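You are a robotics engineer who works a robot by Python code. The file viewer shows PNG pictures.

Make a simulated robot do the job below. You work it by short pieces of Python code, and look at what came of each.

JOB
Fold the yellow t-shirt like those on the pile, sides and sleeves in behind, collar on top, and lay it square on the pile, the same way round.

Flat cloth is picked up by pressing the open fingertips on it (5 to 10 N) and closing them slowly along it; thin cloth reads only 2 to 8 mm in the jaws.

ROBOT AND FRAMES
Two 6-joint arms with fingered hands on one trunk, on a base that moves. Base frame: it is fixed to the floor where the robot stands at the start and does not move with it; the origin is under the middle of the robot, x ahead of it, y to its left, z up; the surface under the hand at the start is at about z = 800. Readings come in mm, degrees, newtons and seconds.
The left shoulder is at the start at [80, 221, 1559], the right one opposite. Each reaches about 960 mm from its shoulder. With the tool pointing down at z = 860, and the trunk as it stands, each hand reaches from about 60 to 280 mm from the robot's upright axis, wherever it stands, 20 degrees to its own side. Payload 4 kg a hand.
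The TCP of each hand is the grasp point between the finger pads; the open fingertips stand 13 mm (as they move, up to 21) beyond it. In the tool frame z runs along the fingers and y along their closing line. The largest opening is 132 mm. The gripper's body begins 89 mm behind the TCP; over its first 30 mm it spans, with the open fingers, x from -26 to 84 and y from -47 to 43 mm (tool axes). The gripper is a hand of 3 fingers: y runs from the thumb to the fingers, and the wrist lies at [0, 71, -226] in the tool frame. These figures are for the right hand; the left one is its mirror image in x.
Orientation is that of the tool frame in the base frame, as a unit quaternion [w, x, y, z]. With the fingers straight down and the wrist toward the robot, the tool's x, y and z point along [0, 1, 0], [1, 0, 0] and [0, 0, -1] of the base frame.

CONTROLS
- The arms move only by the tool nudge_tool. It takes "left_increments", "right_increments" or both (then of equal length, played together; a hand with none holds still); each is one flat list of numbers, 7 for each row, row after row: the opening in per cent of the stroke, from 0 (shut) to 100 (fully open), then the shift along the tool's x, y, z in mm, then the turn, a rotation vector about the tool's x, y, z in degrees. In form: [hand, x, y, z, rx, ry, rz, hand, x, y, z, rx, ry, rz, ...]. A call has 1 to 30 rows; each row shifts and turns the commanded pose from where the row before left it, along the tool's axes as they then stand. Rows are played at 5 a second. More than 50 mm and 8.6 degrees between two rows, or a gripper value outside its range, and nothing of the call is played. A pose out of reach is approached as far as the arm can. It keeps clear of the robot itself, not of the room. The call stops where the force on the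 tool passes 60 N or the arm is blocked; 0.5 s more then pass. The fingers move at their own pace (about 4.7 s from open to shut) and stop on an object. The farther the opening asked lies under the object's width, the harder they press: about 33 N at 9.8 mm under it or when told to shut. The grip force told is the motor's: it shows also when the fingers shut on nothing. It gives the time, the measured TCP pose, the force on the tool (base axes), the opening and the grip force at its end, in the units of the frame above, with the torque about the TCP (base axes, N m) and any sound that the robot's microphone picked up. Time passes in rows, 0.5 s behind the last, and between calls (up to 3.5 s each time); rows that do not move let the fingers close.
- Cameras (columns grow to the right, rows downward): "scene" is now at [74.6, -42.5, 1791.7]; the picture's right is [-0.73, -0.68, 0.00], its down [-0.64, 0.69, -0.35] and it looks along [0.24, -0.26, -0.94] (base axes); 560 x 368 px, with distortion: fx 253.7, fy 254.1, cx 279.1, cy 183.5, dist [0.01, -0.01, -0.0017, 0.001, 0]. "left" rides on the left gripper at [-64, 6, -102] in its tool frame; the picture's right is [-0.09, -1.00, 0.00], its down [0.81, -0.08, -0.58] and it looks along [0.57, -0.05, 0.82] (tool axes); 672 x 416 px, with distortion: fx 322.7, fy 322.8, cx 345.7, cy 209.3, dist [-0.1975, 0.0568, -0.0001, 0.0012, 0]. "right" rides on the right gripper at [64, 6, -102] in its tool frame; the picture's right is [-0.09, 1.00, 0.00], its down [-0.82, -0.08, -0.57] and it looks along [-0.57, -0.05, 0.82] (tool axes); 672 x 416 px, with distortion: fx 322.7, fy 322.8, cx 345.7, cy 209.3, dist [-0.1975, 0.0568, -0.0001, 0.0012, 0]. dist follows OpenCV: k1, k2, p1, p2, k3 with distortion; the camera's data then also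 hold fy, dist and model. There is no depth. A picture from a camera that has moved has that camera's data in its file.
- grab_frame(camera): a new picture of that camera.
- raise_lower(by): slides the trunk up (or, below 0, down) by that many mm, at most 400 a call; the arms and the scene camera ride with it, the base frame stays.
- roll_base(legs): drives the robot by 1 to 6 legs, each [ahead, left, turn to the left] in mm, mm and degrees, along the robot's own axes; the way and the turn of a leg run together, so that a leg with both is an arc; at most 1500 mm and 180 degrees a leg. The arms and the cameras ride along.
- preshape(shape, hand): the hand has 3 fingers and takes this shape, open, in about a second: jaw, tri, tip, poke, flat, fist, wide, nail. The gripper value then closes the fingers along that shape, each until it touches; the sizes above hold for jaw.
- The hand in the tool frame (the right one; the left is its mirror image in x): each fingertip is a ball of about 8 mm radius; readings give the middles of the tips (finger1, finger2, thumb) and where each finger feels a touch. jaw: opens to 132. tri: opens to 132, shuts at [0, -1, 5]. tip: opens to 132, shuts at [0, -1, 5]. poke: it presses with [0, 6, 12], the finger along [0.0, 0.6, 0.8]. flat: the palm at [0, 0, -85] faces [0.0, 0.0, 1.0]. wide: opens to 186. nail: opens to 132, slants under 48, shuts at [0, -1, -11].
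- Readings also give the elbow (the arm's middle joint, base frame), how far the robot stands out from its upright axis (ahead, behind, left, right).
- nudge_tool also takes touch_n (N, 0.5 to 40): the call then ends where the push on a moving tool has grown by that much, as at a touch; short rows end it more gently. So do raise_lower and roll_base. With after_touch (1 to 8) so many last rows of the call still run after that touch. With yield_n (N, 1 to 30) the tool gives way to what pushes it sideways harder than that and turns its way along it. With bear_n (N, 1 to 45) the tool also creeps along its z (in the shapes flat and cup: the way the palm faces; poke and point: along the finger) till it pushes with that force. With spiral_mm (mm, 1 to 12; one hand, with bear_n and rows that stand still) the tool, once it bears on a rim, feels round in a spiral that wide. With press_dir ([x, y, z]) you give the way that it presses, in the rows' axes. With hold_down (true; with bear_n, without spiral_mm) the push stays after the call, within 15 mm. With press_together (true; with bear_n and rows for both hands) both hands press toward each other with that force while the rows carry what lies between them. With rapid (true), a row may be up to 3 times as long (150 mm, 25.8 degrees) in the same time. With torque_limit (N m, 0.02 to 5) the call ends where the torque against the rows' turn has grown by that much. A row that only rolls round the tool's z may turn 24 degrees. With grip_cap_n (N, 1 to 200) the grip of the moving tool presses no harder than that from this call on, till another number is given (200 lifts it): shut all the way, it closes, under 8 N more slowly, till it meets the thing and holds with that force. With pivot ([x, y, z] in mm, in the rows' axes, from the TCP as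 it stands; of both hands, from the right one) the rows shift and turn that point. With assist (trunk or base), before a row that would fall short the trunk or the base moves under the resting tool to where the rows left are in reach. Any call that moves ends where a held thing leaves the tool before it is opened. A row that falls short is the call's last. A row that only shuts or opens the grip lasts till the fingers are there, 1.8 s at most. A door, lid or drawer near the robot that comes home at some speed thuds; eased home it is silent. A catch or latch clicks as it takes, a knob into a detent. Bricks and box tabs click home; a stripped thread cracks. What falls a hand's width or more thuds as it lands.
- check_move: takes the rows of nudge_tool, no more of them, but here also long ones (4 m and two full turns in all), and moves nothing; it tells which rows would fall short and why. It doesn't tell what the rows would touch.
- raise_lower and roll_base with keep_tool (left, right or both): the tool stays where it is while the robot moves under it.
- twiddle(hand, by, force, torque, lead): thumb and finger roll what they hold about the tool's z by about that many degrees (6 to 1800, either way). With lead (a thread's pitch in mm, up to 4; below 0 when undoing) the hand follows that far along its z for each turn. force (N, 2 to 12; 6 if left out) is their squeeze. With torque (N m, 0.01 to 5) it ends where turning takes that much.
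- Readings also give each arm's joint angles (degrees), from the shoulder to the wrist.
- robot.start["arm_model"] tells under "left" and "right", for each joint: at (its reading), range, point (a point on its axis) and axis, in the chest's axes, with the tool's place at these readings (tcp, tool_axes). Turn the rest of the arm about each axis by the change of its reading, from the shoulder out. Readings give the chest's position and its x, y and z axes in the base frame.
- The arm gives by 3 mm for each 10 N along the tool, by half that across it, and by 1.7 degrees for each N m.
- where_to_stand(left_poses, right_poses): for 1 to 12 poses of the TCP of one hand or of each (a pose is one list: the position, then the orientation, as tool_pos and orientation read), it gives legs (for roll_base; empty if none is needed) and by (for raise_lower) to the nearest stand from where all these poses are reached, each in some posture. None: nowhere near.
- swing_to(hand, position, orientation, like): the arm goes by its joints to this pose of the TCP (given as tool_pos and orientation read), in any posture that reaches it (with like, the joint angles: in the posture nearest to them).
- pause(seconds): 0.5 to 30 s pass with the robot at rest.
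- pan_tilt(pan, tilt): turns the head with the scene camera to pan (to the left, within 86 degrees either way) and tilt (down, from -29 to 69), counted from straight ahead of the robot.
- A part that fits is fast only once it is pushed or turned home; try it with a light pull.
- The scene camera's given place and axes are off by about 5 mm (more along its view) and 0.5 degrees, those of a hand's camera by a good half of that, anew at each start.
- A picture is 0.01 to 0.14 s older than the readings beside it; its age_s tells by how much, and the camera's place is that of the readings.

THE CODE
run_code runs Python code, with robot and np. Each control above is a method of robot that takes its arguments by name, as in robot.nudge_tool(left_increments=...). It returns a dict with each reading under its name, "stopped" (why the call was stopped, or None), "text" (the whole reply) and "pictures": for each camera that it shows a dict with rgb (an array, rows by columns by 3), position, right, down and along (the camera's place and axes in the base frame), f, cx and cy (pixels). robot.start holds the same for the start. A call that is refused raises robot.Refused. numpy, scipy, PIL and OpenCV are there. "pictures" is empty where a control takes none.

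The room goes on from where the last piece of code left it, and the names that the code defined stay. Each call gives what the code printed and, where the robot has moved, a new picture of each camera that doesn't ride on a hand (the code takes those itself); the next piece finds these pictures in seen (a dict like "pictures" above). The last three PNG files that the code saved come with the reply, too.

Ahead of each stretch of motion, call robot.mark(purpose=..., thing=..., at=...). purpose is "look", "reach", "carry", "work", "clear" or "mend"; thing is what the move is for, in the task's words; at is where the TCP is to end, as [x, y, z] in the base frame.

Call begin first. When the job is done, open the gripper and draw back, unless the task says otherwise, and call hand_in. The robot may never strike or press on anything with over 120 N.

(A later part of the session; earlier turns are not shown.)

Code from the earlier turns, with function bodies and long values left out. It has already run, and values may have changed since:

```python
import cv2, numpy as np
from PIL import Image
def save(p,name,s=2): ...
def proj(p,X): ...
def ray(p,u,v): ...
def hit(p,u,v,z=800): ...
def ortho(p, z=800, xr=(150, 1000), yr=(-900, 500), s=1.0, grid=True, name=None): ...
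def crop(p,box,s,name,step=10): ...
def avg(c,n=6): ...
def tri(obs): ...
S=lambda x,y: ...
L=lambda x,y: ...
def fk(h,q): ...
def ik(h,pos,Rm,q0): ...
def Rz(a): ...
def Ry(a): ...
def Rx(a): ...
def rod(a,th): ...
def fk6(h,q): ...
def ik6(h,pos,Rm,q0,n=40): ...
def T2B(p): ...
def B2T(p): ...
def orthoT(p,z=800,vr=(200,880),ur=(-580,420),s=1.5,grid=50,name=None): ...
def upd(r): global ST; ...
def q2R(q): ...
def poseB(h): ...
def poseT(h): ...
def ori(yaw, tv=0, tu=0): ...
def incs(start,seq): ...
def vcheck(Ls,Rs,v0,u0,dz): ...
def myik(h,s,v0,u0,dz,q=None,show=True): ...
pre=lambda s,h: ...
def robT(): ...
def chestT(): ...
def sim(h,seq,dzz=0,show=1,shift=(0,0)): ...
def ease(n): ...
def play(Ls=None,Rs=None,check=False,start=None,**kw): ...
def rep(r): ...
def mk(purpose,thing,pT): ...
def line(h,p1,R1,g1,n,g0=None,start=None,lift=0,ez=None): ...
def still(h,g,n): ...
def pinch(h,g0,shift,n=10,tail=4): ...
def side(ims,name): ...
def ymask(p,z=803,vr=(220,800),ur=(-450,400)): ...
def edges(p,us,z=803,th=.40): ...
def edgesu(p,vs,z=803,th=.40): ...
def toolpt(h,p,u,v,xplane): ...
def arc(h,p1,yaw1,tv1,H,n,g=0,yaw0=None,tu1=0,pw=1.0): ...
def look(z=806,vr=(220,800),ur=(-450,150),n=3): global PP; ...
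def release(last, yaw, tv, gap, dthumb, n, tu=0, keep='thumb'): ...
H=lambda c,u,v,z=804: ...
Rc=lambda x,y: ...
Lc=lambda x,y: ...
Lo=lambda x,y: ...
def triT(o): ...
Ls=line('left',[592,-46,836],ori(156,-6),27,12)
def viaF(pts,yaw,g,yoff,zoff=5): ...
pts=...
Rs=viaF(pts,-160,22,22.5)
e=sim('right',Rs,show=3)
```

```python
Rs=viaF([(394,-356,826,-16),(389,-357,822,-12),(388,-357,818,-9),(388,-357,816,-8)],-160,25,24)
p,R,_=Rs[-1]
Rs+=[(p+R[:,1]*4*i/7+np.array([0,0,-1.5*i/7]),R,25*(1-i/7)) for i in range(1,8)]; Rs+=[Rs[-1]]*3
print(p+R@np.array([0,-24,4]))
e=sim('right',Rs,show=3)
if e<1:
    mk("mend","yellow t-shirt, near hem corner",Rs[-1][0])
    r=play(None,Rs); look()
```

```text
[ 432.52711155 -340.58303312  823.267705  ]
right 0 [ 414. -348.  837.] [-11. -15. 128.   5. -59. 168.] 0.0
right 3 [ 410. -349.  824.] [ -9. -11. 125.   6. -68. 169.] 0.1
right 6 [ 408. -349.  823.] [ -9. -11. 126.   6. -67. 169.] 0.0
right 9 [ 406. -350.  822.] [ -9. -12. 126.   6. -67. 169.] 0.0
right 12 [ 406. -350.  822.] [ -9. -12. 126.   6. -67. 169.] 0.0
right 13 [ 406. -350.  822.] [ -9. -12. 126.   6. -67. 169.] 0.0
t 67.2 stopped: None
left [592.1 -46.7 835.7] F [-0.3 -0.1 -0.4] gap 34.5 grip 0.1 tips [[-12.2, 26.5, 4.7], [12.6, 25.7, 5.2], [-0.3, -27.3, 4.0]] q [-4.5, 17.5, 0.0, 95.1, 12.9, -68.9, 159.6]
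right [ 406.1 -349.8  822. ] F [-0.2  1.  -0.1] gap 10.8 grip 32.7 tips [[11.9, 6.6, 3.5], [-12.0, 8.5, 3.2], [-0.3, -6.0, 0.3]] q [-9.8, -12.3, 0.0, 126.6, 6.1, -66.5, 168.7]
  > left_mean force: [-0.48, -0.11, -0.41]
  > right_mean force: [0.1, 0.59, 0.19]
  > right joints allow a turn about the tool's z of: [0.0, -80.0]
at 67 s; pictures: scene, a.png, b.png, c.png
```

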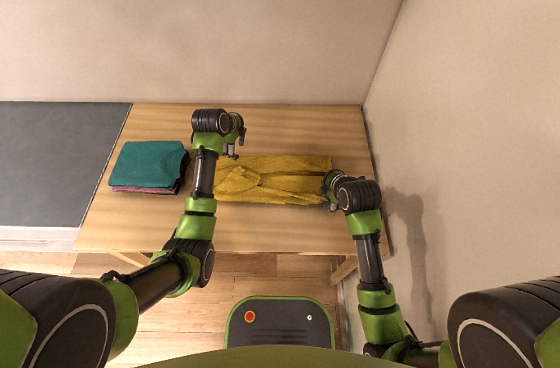

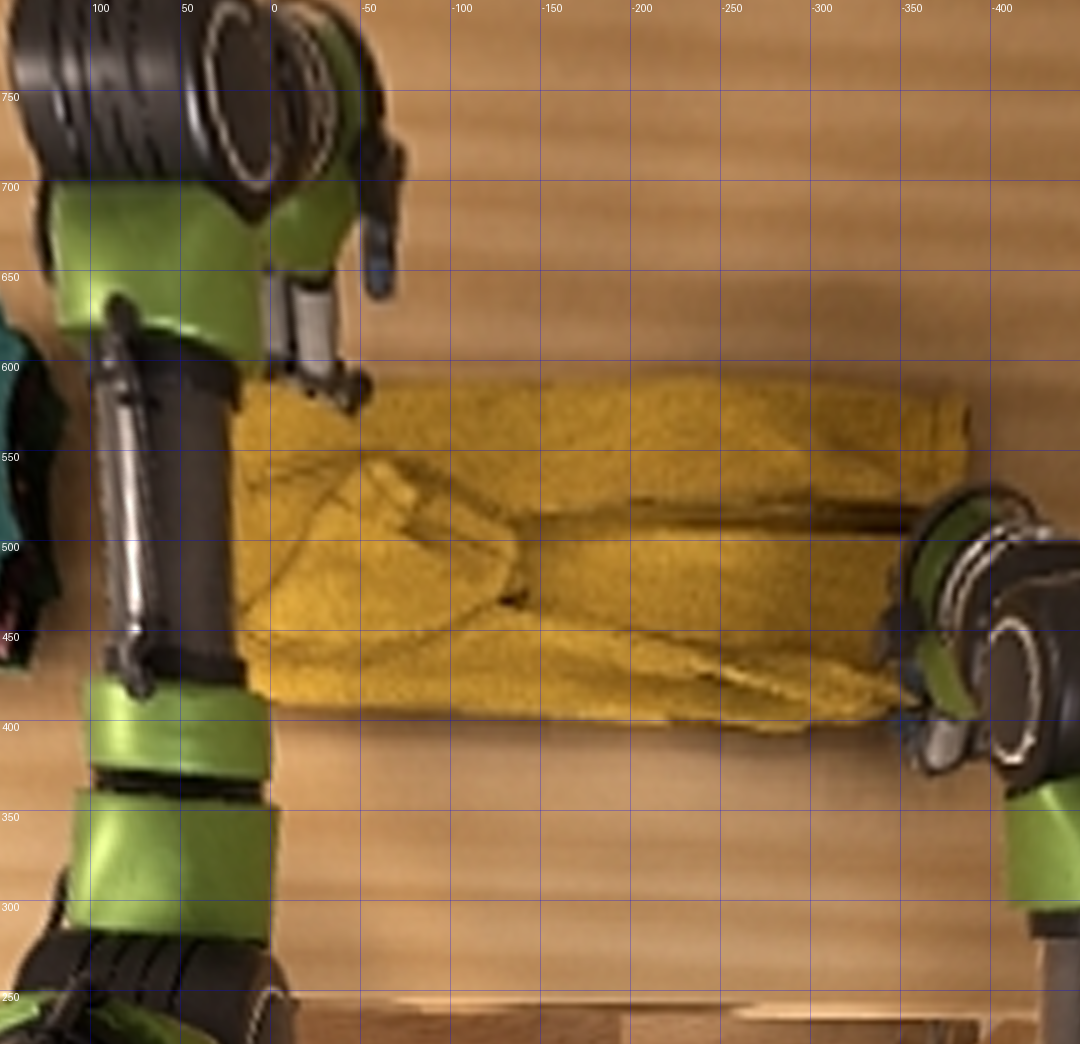

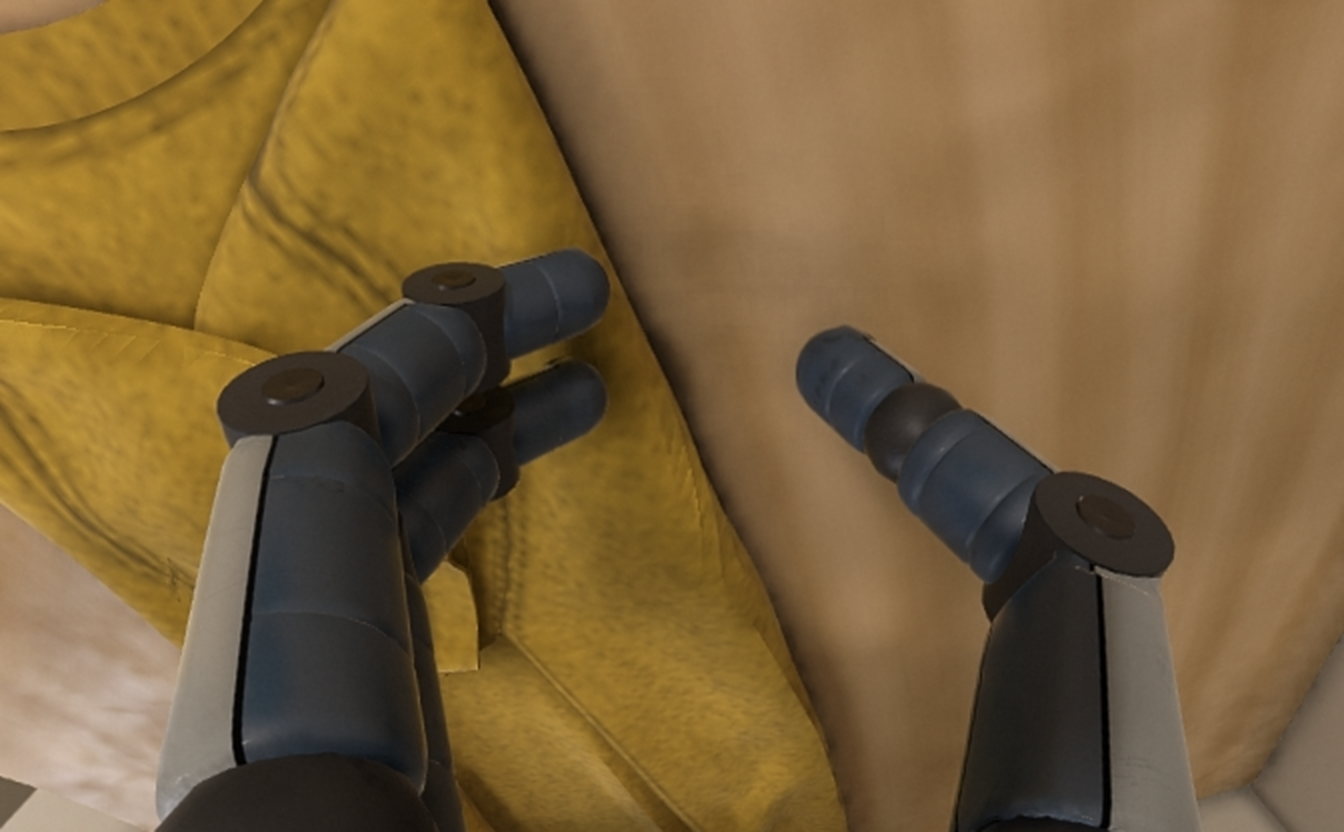

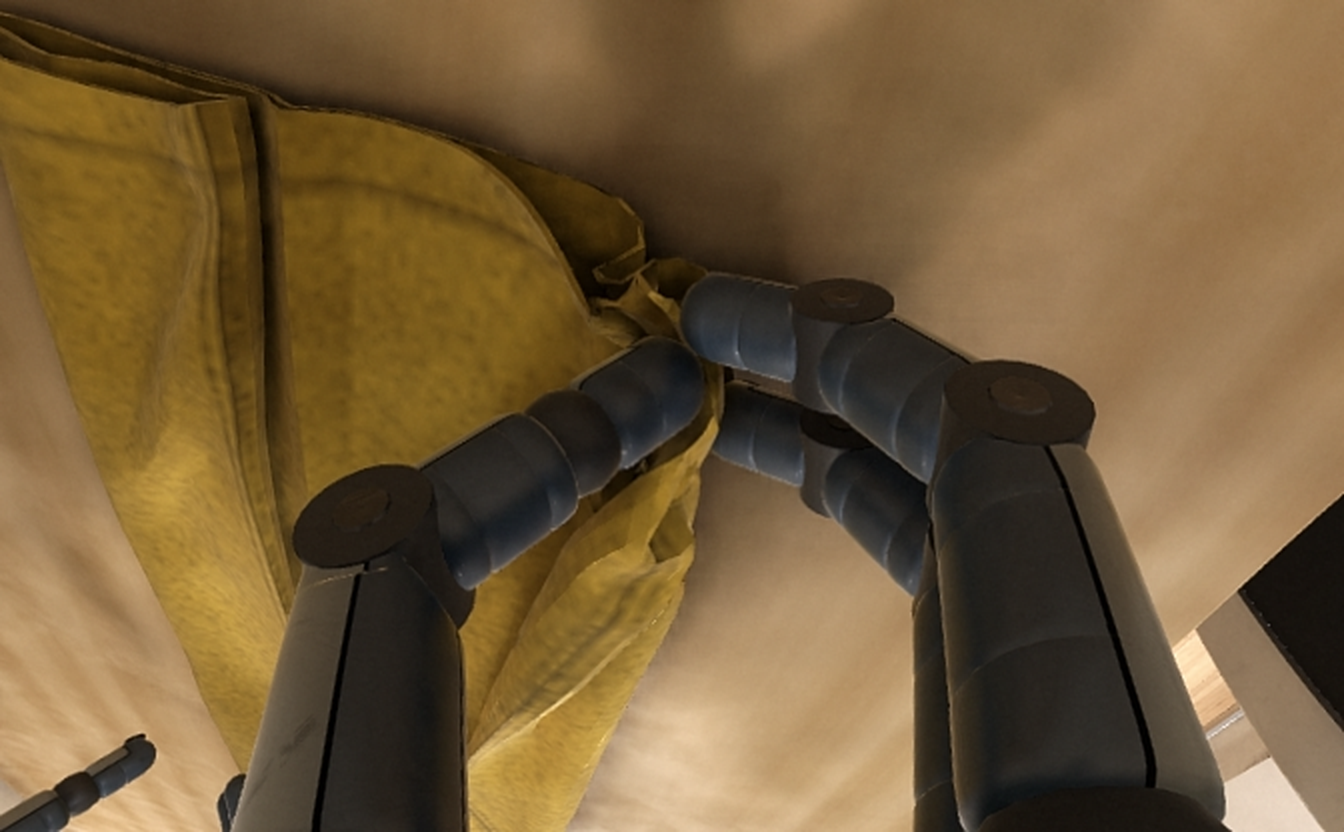

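```python
Rs=line('right',[388,-351,843],ori(-158,0),0,6)
e=sim('right',Rs,show=3)
if e<1:
    r=play(None,Rs); look()
```

```text
right 0 [ 404. -350.  824.] [ -9. -11. 126.   7. -68. 168.] 0.1
right 3 [ 393. -351.  837.] [ -9.  -9. 127.   8. -77. 168.] 0.0
right 5 [ 388. -351.  843.] [ -8.  -8. 128.   9. -81. 168.] 0.0
t 68.9 stopped: None
left [592.1 -46.6 835.8] F [-0.4 -0.1 -0.6] gap 34.5 grip 0.0 tips [[-12.2, 26.5, 4.7], [12.6, 25.7, 5.2], [-0.3, -27.3, 4.0]] q [-4.5, 17.5, 0.0, 95.1, 12.9, -68.9, 159.6]
right [ 388.1 -351.2  842.8] F [0.4 0.2 0. ] gap 10.5 grip 32.4 tips [[11.9, 6.6, 3.5], [-12.0, 8.5, 3.2], [-0.3, -6.0, 0.3]] q [-8.6, -8.0, 0.0, 128.6, 8.7, -81.4, 168.4]
  > right joints allow a turn about the tool's z of: [0.0, -70.0]
at 69 s; pictures: scene, a.png, b.png, c.png
```

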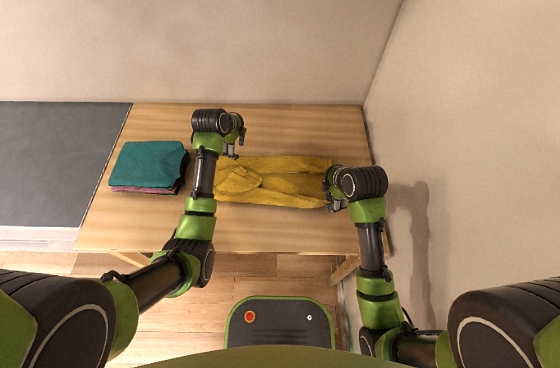

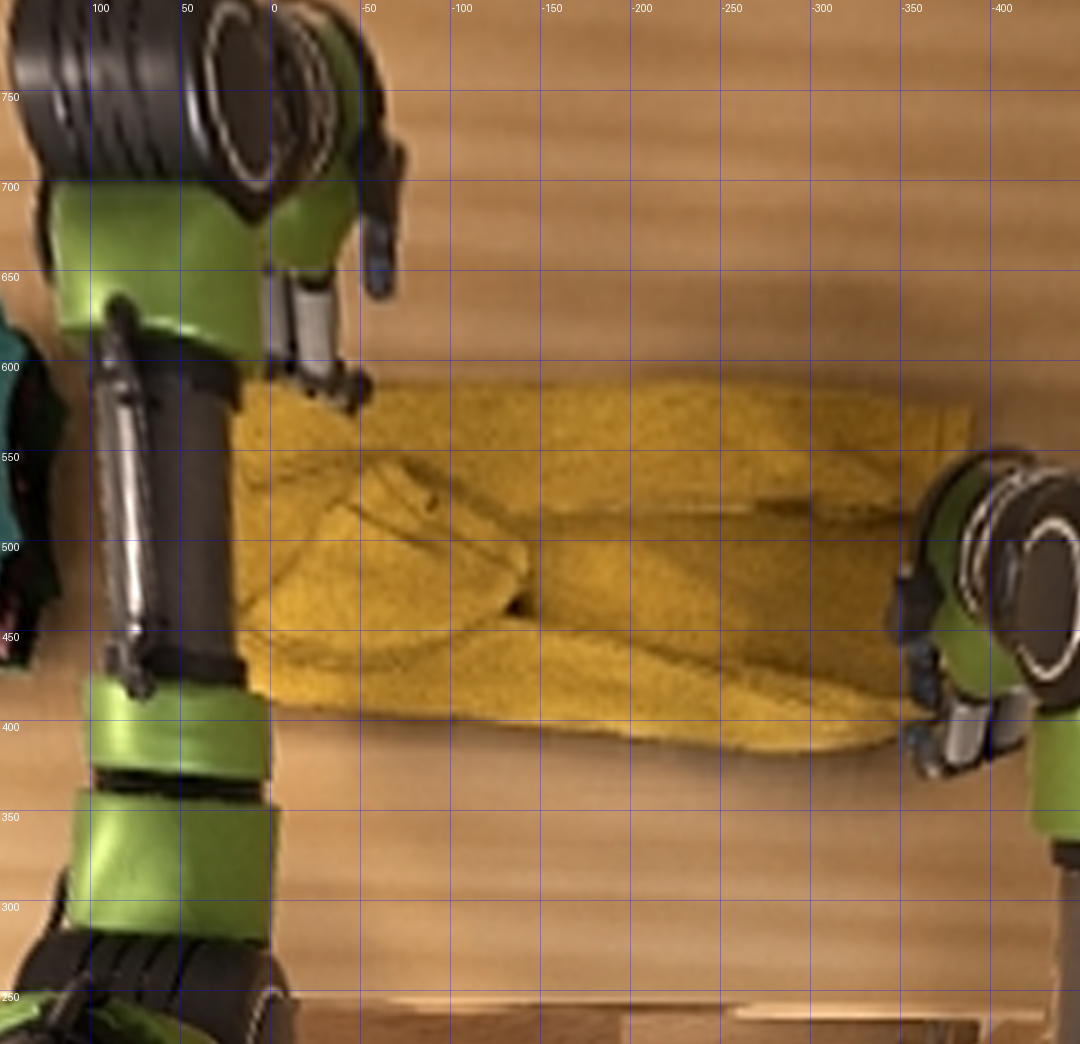

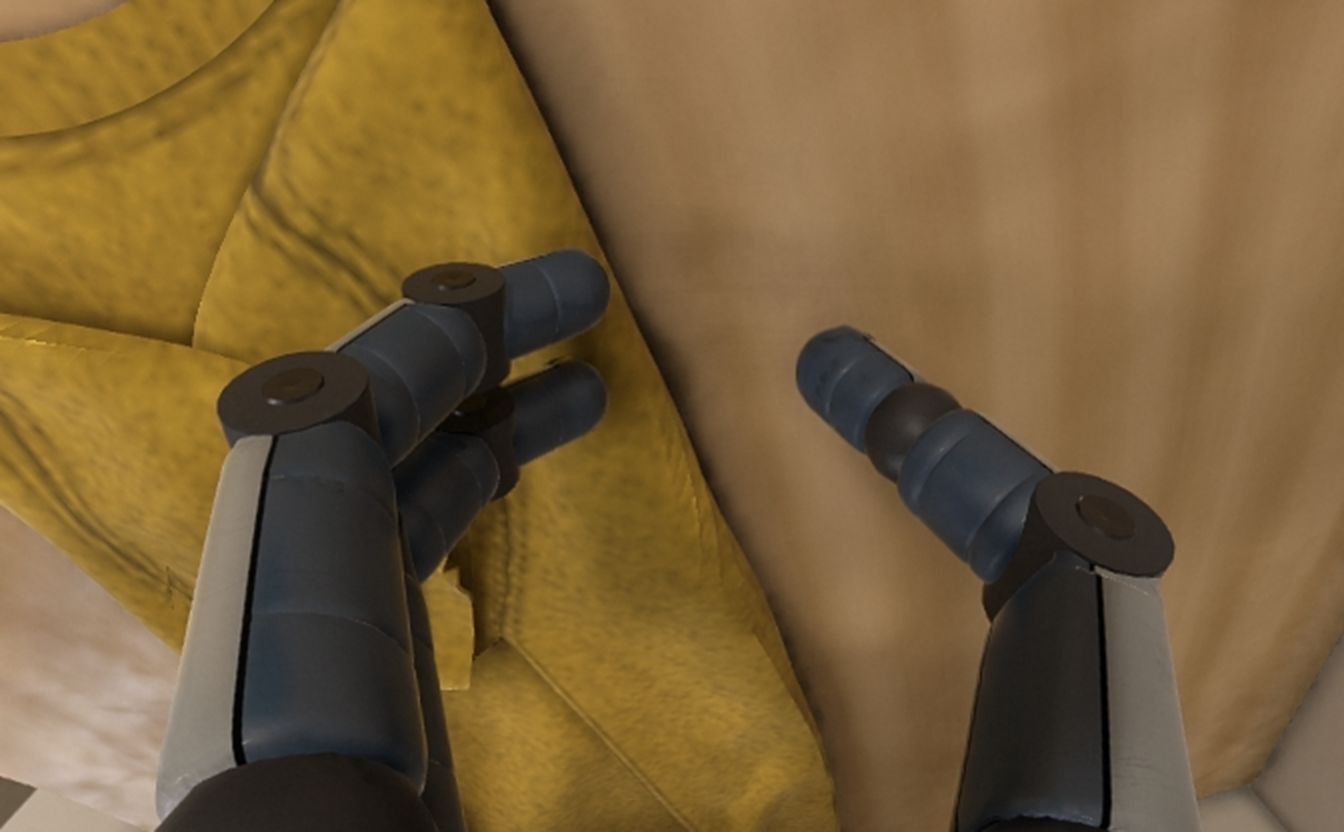

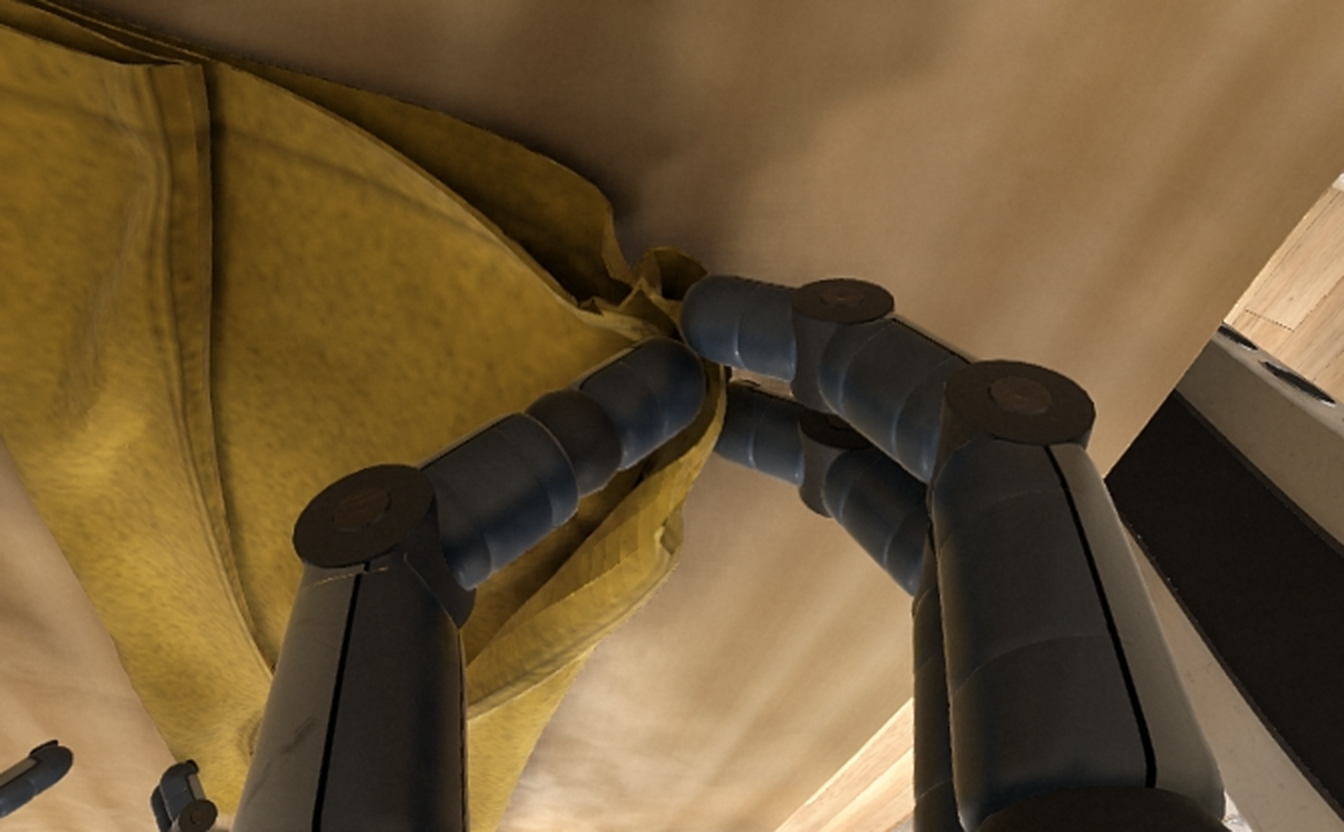

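```python
Rs=line('right',[380,-352,820],ori(-158,0),0,5)
Rs+=release(Rs[-1],-158,0,40,[0,0,1],6,keep='thumb')
Rs+=line('right',[362,-345,862],ori(-158,0),34,5,g0=30,start=Rs[-1][:2])
e=sim('right',Rs,show=4)
if e<1:
    r=play(None,Rs); look()
```

```text
right 0 [ 387. -351.  840.] [ -8.  -8. 128.   9. -81. 168.] 0.1
right 4 [ 380. -352.  820.] [ -8. -10. 126.   9. -77. 168.] 0.0
right 8 [ 366. -357.  821.] [ -8. -13. 128.   9. -77. 167.] 0.0
right 12 [ 360. -355.  835.] [ -8. -13. 131.   9. -79. 168.] 0.2
right 15 [ 362. -345.  862.] [-10. -10. 134.   7. -84. 170.] 0.1
t 72.8 stopped: None
left [592.  -46.7 835.8] F [-0.5 -0.2 -0.5] gap 34.5 grip 0.0 tips [[-12.2, 26.5, 4.7], [12.6, 25.7, 5.2], [-0.3, -27.3, 4.0]] q [-4.5, 17.5, 0.0, 95.1, 12.9, -68.9, 159.6]
right [ 361.6 -345.4  862.8] F [ 0.2 -0.1 -0.4] gap 45.0 grip 0.0 tips [[12.4, 29.8, 5.2], [-12.0, 30.1, 4.8], [0.1, -32.4, 4.4]] q [-10.6, -10.4, 0.0, 134.5, 7.4, -84.7, 170.6]
  > right joints allow a turn about the tool's z of: [0.0, -60.0]
at 73 s; pictures: scene, a.png, b.png, c.png
```

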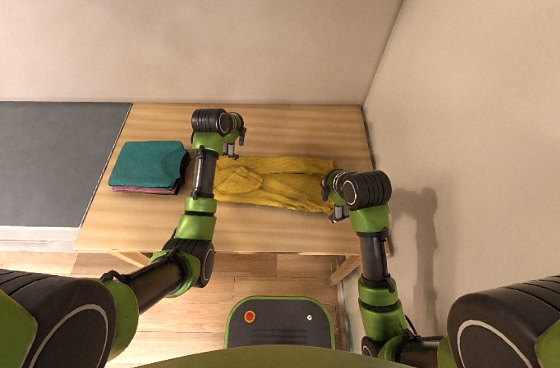

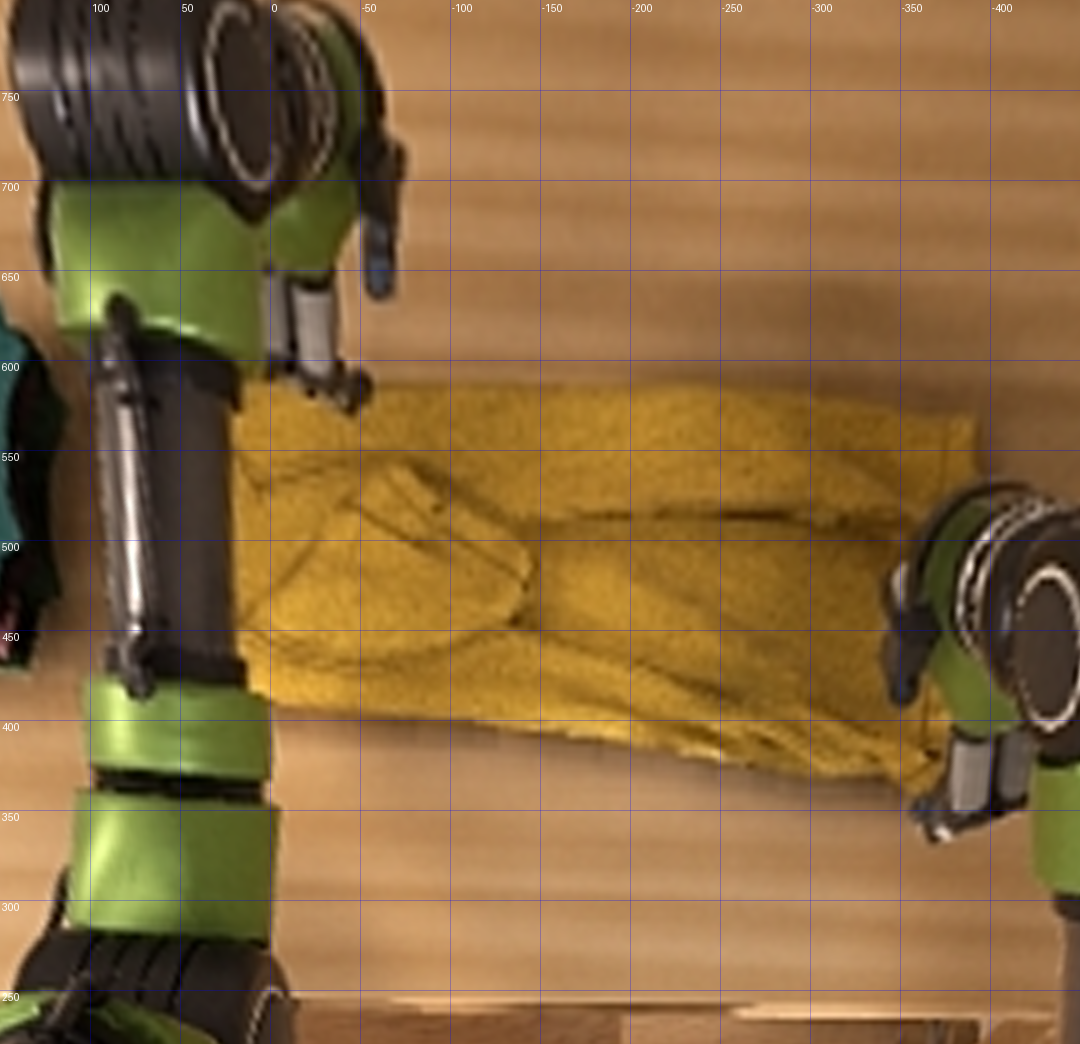

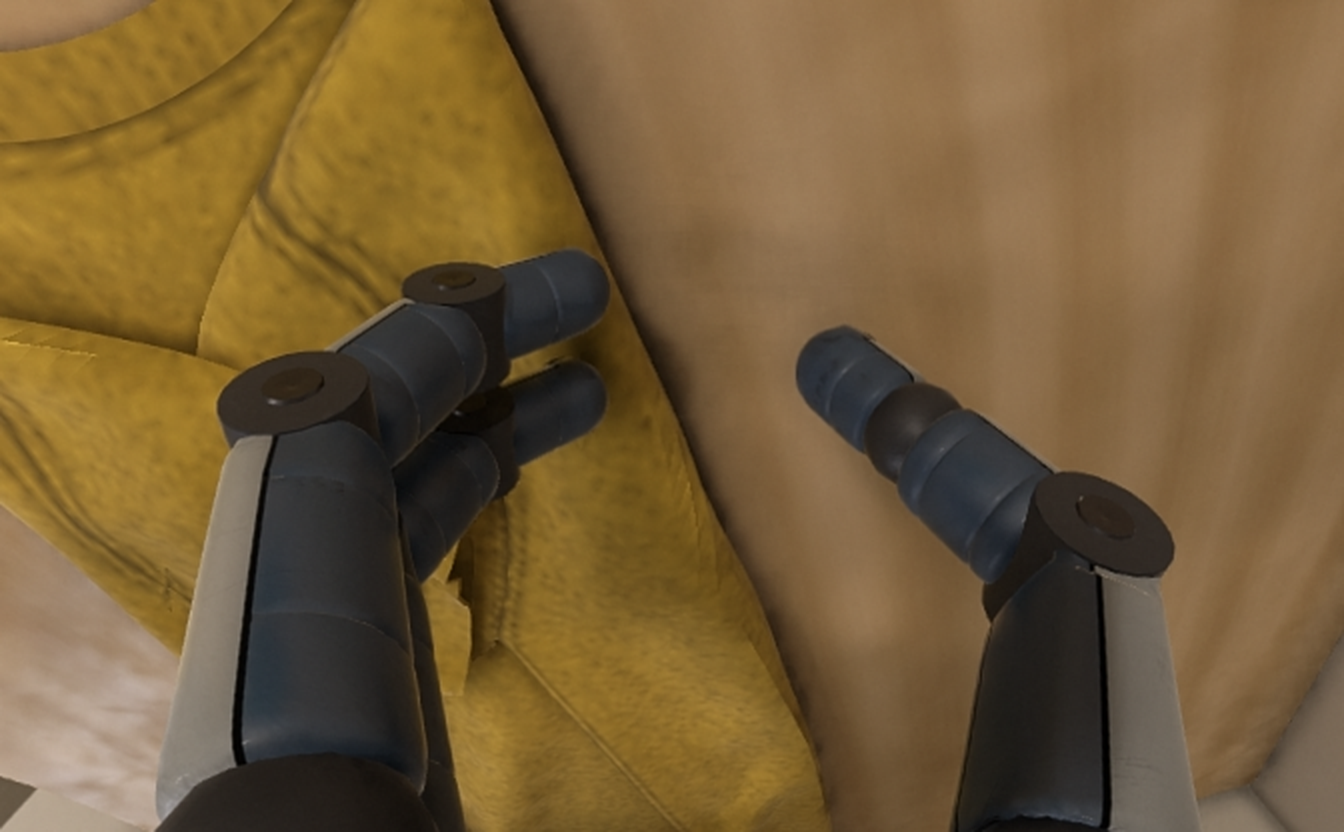

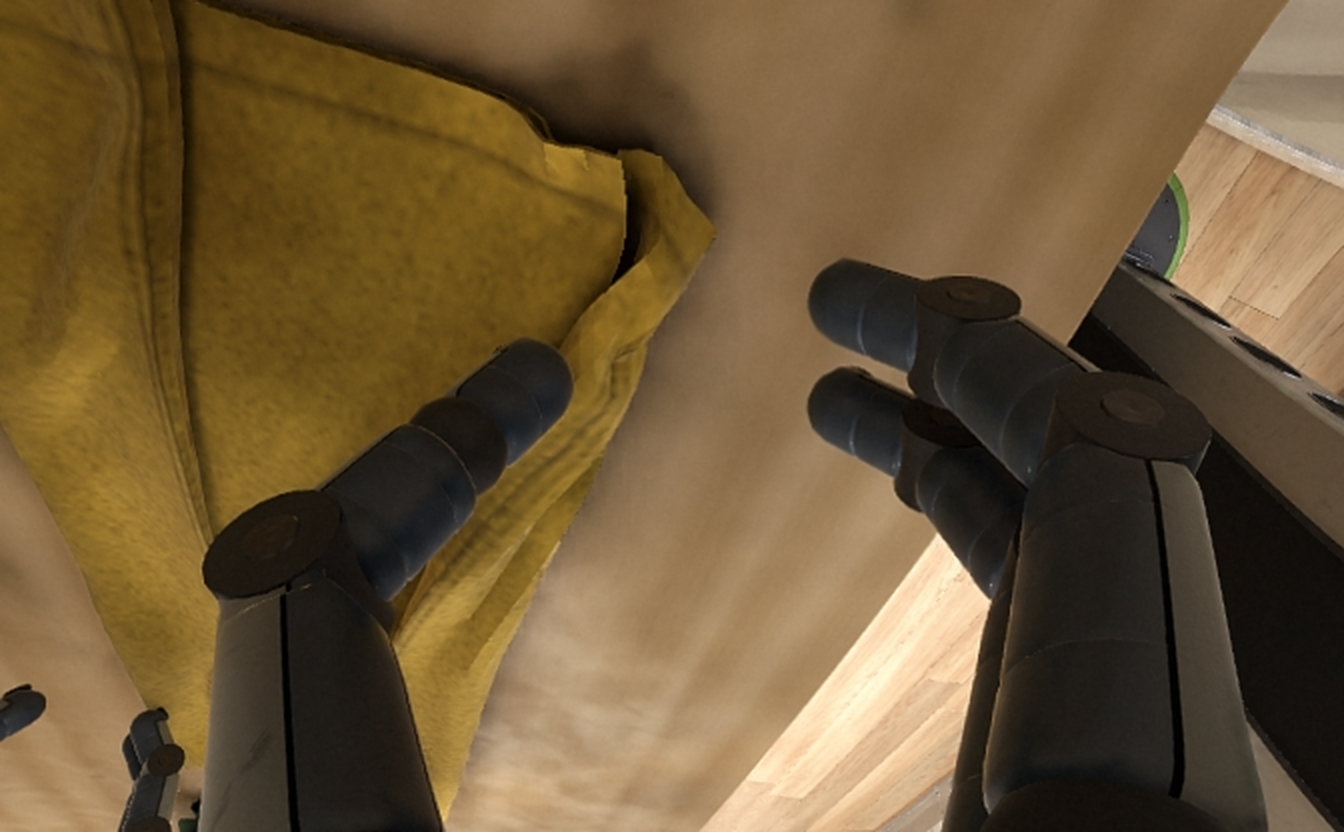

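```python
Pold=PP
Rs=line('right',[380,-325,848],ori(-158,0),30,5,g0=34)
e=sim('right',Rs,show=4)
if e<1:
    r=play(None,Rs); look()
a=Image.fromarray(Pold['right']['rgb']).crop((170,30,400,416)).resize((230*3,386*3),Image.BICUBIC)
b=Image.fromarray(PP['right']['rgb']).crop((250,0,480,386)).resize((230*3,386*3),Image.BICUBIC)
side([a,b],'b.png')
```

```text
right 0 [ 364. -343.  861.] [-11. -10. 133.   7. -84. 171.] 0.0
right 3 [ 378. -328.  850.] [-13.  -8. 130.   6. -82. 172.] 2.1
right 4 [ 380. -325.  848.] [-13.  -8. 129.   5. -82. 172.] 3.2
at 73 s; pictures: b.png
```

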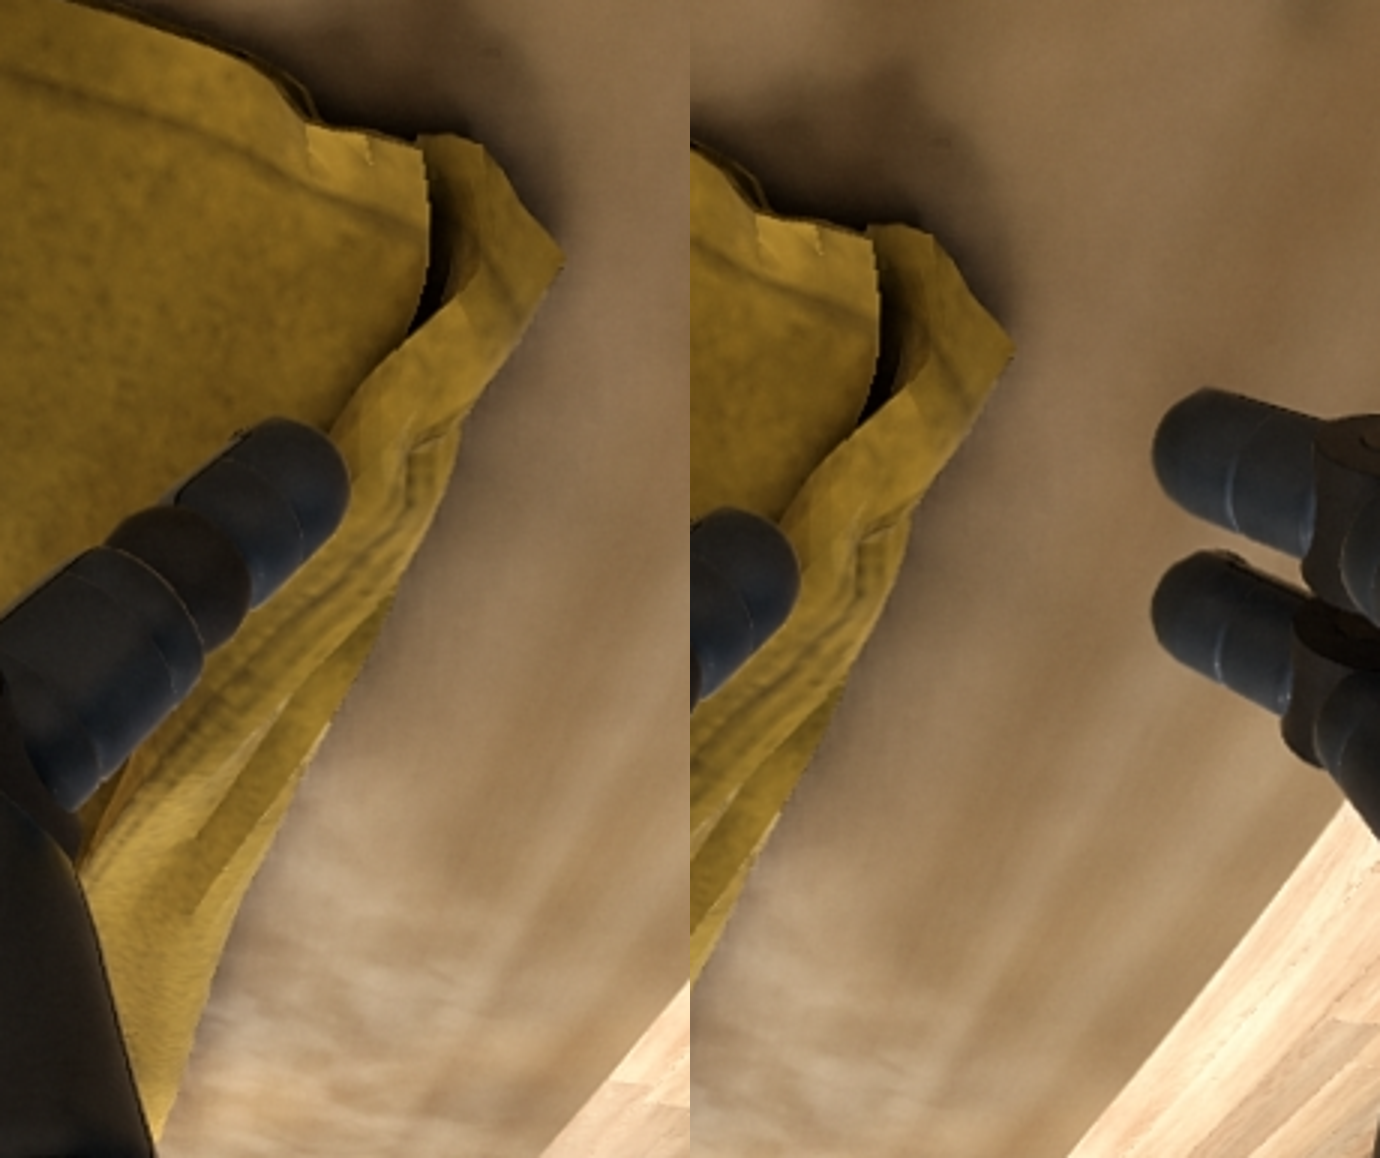

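```python
Rs=line('right',[378,-328,846],ori(-155,0),30,5,g0=34)
e=sim('right',Rs,show=4)
if e<1:
    r=play(None,Rs); look()
    a=Image.fromarray(Pold['right']['rgb']).crop((170,30,400,416)).resize((230*3,386*3),Image.BICUBIC)
    b=Image.fromarray(PP['right']['rgb']).crop((250,0,480,386)).resize((230*3,386*3),Image.BICUBIC)
    side([a,b],'b.png')
```

```text
right 0 [ 364. -343.  861.] [-10. -10. 133.   8. -84. 170.] 0.0
right 4 [ 378. -328.  846.] [-12.  -8. 129.   8. -82. 169.] 0.0
t 74.4 stopped: None
left [592.  -46.6 835.8] F [-0.4 -0.3 -0.3] gap 34.5 grip 0.1 tips [[-12.2, 26.5, 4.7], [12.6, 25.7, 5.2], [-0.3, -27.3, 4.0]] q [-4.5, 17.5, 0.0, 95.1, 12.9, -68.9, 159.6]
right [ 378.3 -328.2  845.8] F [-0.1 -0.   0.3] gap 39.2 grip 0.0 tips [[11.3, 28.0, 4.5], [-12.4, 27.8, 5.5], [-0.1, -28.9, 3.7]] q [-13.2, -8.7, 0.0, 129.8, 7.1, -81.4, 169.8]
  > right joints allow a turn about the tool's z of: [0.0, -70.0]
at 74 s; pictures: scene, a.png, c.png, b.png
```

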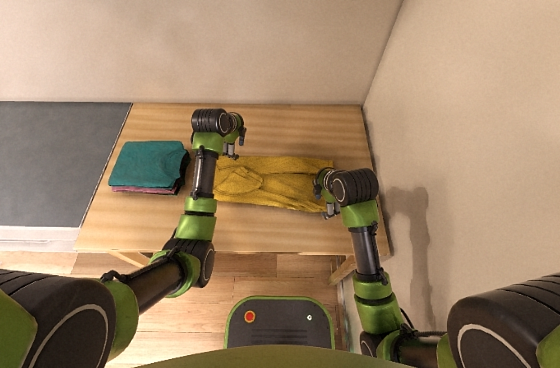

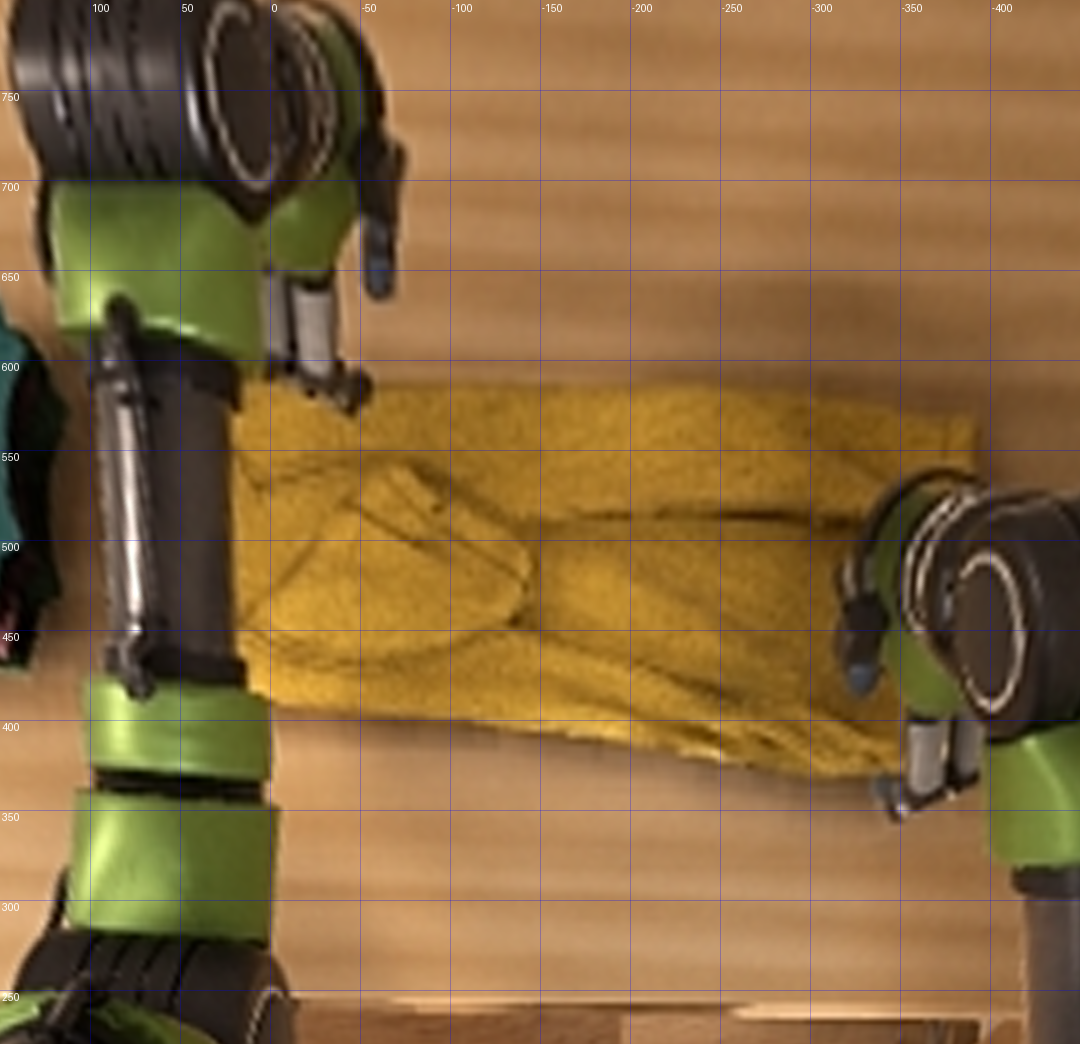

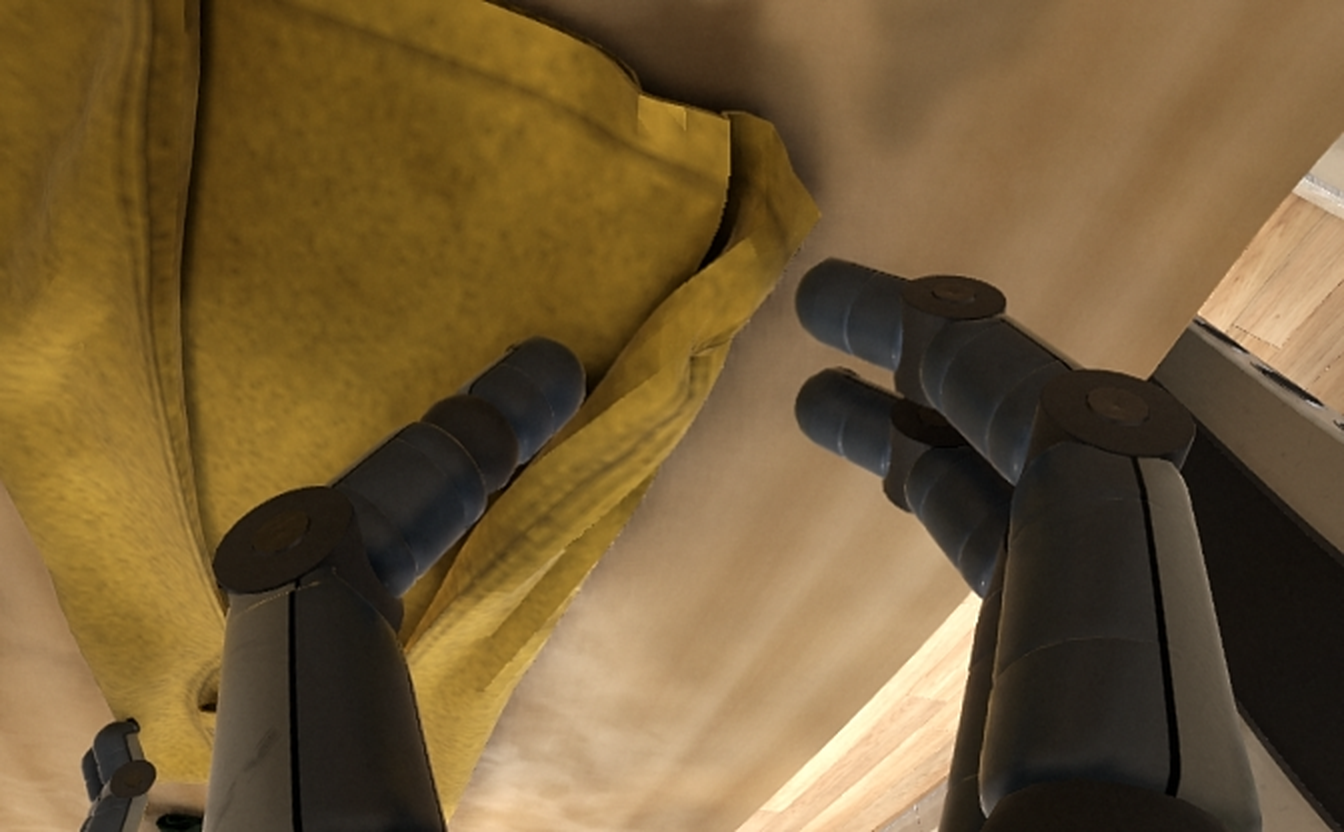

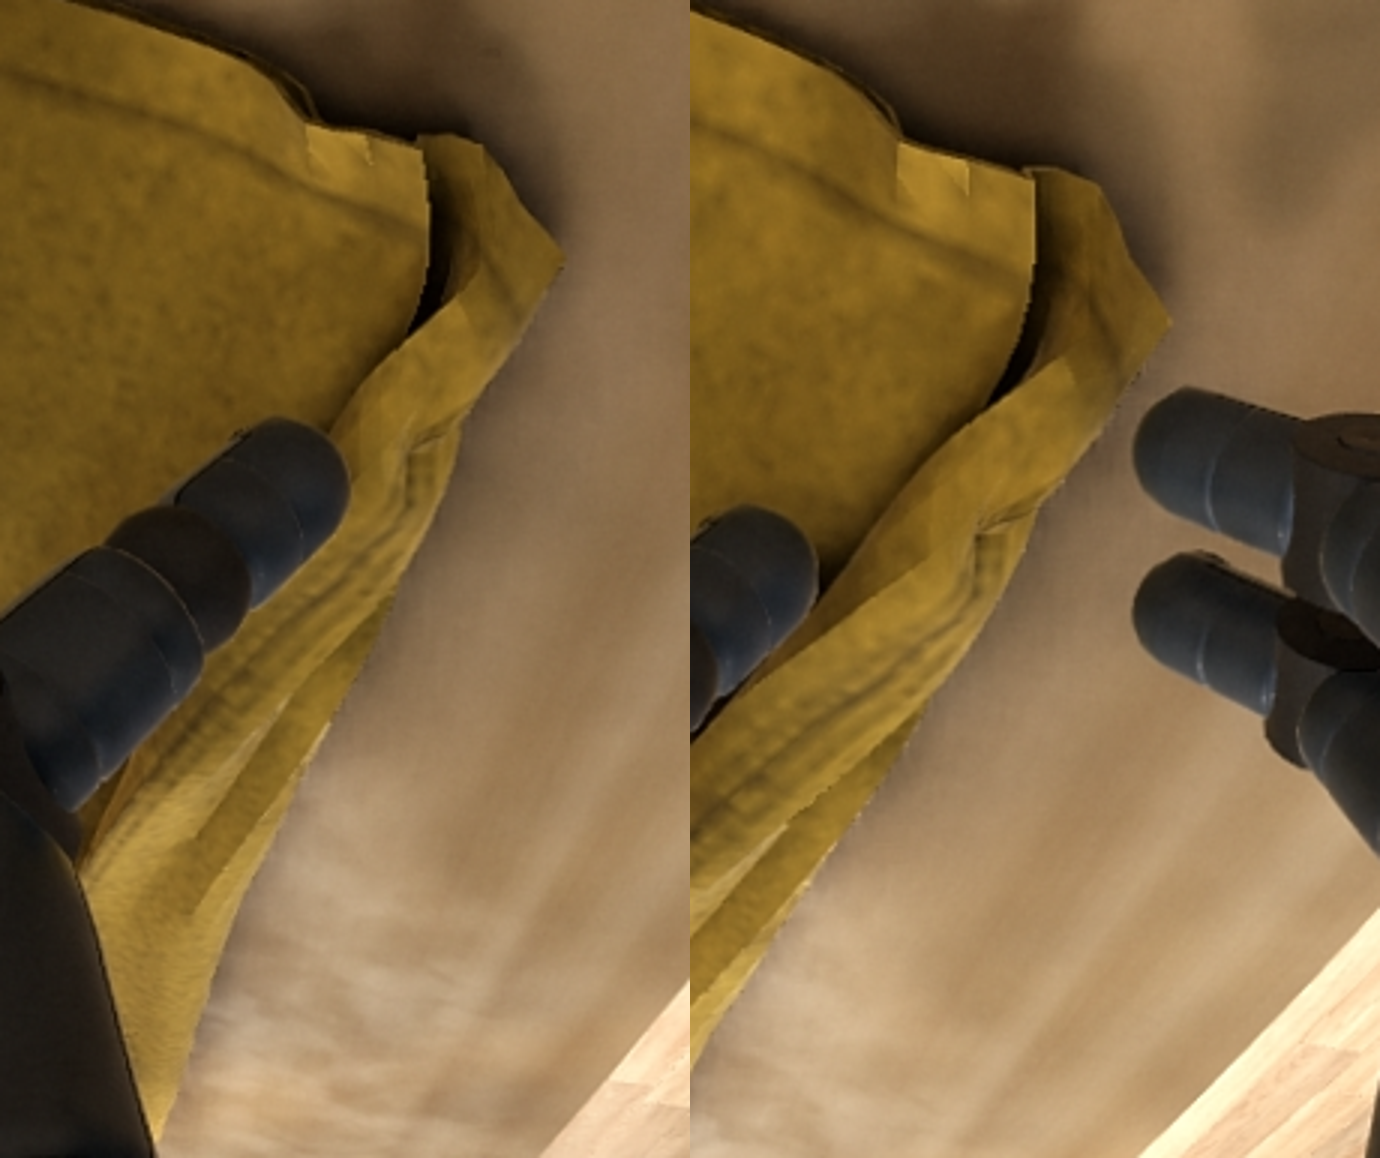

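```python
def sweep(pa,pb,vr,ur,zs,s=2,w=13):
    best=None
    sc=[]
    for z in zs:
        a=np.array(orthoT(pa,z=z,vr=vr,ur=ur,s=s,grid=False)).astype(np.float32)[...,:2].sum(2)
        b=np.array(orthoT(pb,z=z,vr=vr,ur=ur,s=s,grid=False)).astype(np.float32)[...,:2].sum(2)
        a=np.log(a+10);b=np.log(b+10)
        a=a-cv2.GaussianBlur(a,(0,0),4); b=b-cv2.GaussianBlur(b,(0,0),4)
        f=lambda x:cv2.GaussianBlur(x,(0,0),w/2.5)
        sc.append(f(a*b)/np.sqrt(f(a*a)*f(b*b)+1e-12))
    sc=np.array(sc); return np.array(zs)[sc.argmax(0)],sc.max(0)
vr=(340,420);ur=(-385,-255)
Z,C=sweep(Pold['right'],PP['right'],vr,ur,np.arange(798,840,1.))
print('     ',' '.join('%4d'%u for u in range(-265,-381,-10)))
for v in range(412,347,-4):
    print('%4d '%v,' '.join(('%4d'%Z[int((vr[1]-v)*2),int((ur[1]-u)*2)] if C[int((vr[1]-v)*2),int((ur[1]-u)*2)]>.6 else '   .') for u in range(-265,-381,-10)))
A=lambda x,y:(Pold['right'],170+x/3-.5,30+y/3-.5); Bq=lambda x,y:(PP['right'],250+(x-690)/3-.5,y/3-.5)
for nm,a,b in [('corner',(563,267),(1172,323)),('kink',(412,447),(980,527)),('step',(422,151),(1035,180)),('step2',(308,124),(900,143)),('c2',(483,146),(1100,185))]:
    print(nm,triT([A(*a),Bq(*b)]))
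orthoT(PP['right'],z=818,vr=vr,ur=ur,s=8,grid=10,name='a.png')
```

```text
-265 -275 -285 -295 -305 -315 -325 -335 -345 -355 -365 -375
 412     .    .    .    .    .  809  808  808  808  808  811  810
 408     .    .    .    .    .    .  810  811  809  809  814    .
 404     .    .    .    .    .    .  812  812  811  811  816  807
 400     .    .    .    .    .    .  814  814  811  812  816  816
 396   825    .    .    .    .    .  815  815  811  812  816  814
 392   824  826    .    .    .    .  818  820  815  812  816  816
 388   823  825  826    .    .    .  820  823  818  818  819  816
 384   824  825  825  829    .    .  821  824  819  818  819  814
 380   823  824  824  826    .    .  824  825  819  818  819  813
 376     .  822  822  823  825  825  823  825  819  818  819  814
 372     .  818  821  821  822  823  822  824  820  818  812  814
 368     .  815  820  820  819  818  820  822  821  822  811  813
 364     .    .  815  819  818  817  819  822    .  820  811    .
 360     .    .    .    .  817  817  819    .    .    .  811  803
 356     .    .    .    .    .    .    .    .    .    .  810    .
 352     .    .    .    .    .    .    .    .    .    .  809    .
 348     .    .    .    .    .    .    .    .    .    .    .    .
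corner (array([ 359. , -359. ,  815.5]), array([0.6, 0.6]))
kink (array([ 374.4, -321.1,  818.6]), array([0.1, 0.1]))
step (array([ 384.8, -371.5,  820.4]), array([0.2, 0.2]))
step2 (array([ 402.5, -369.7,  815.9]), array([0.1, 0.1]))
c2 (array([ 376. , -373.3,  815.3]), array([0., 0.]))
at 74 s; pictures: a.png
```

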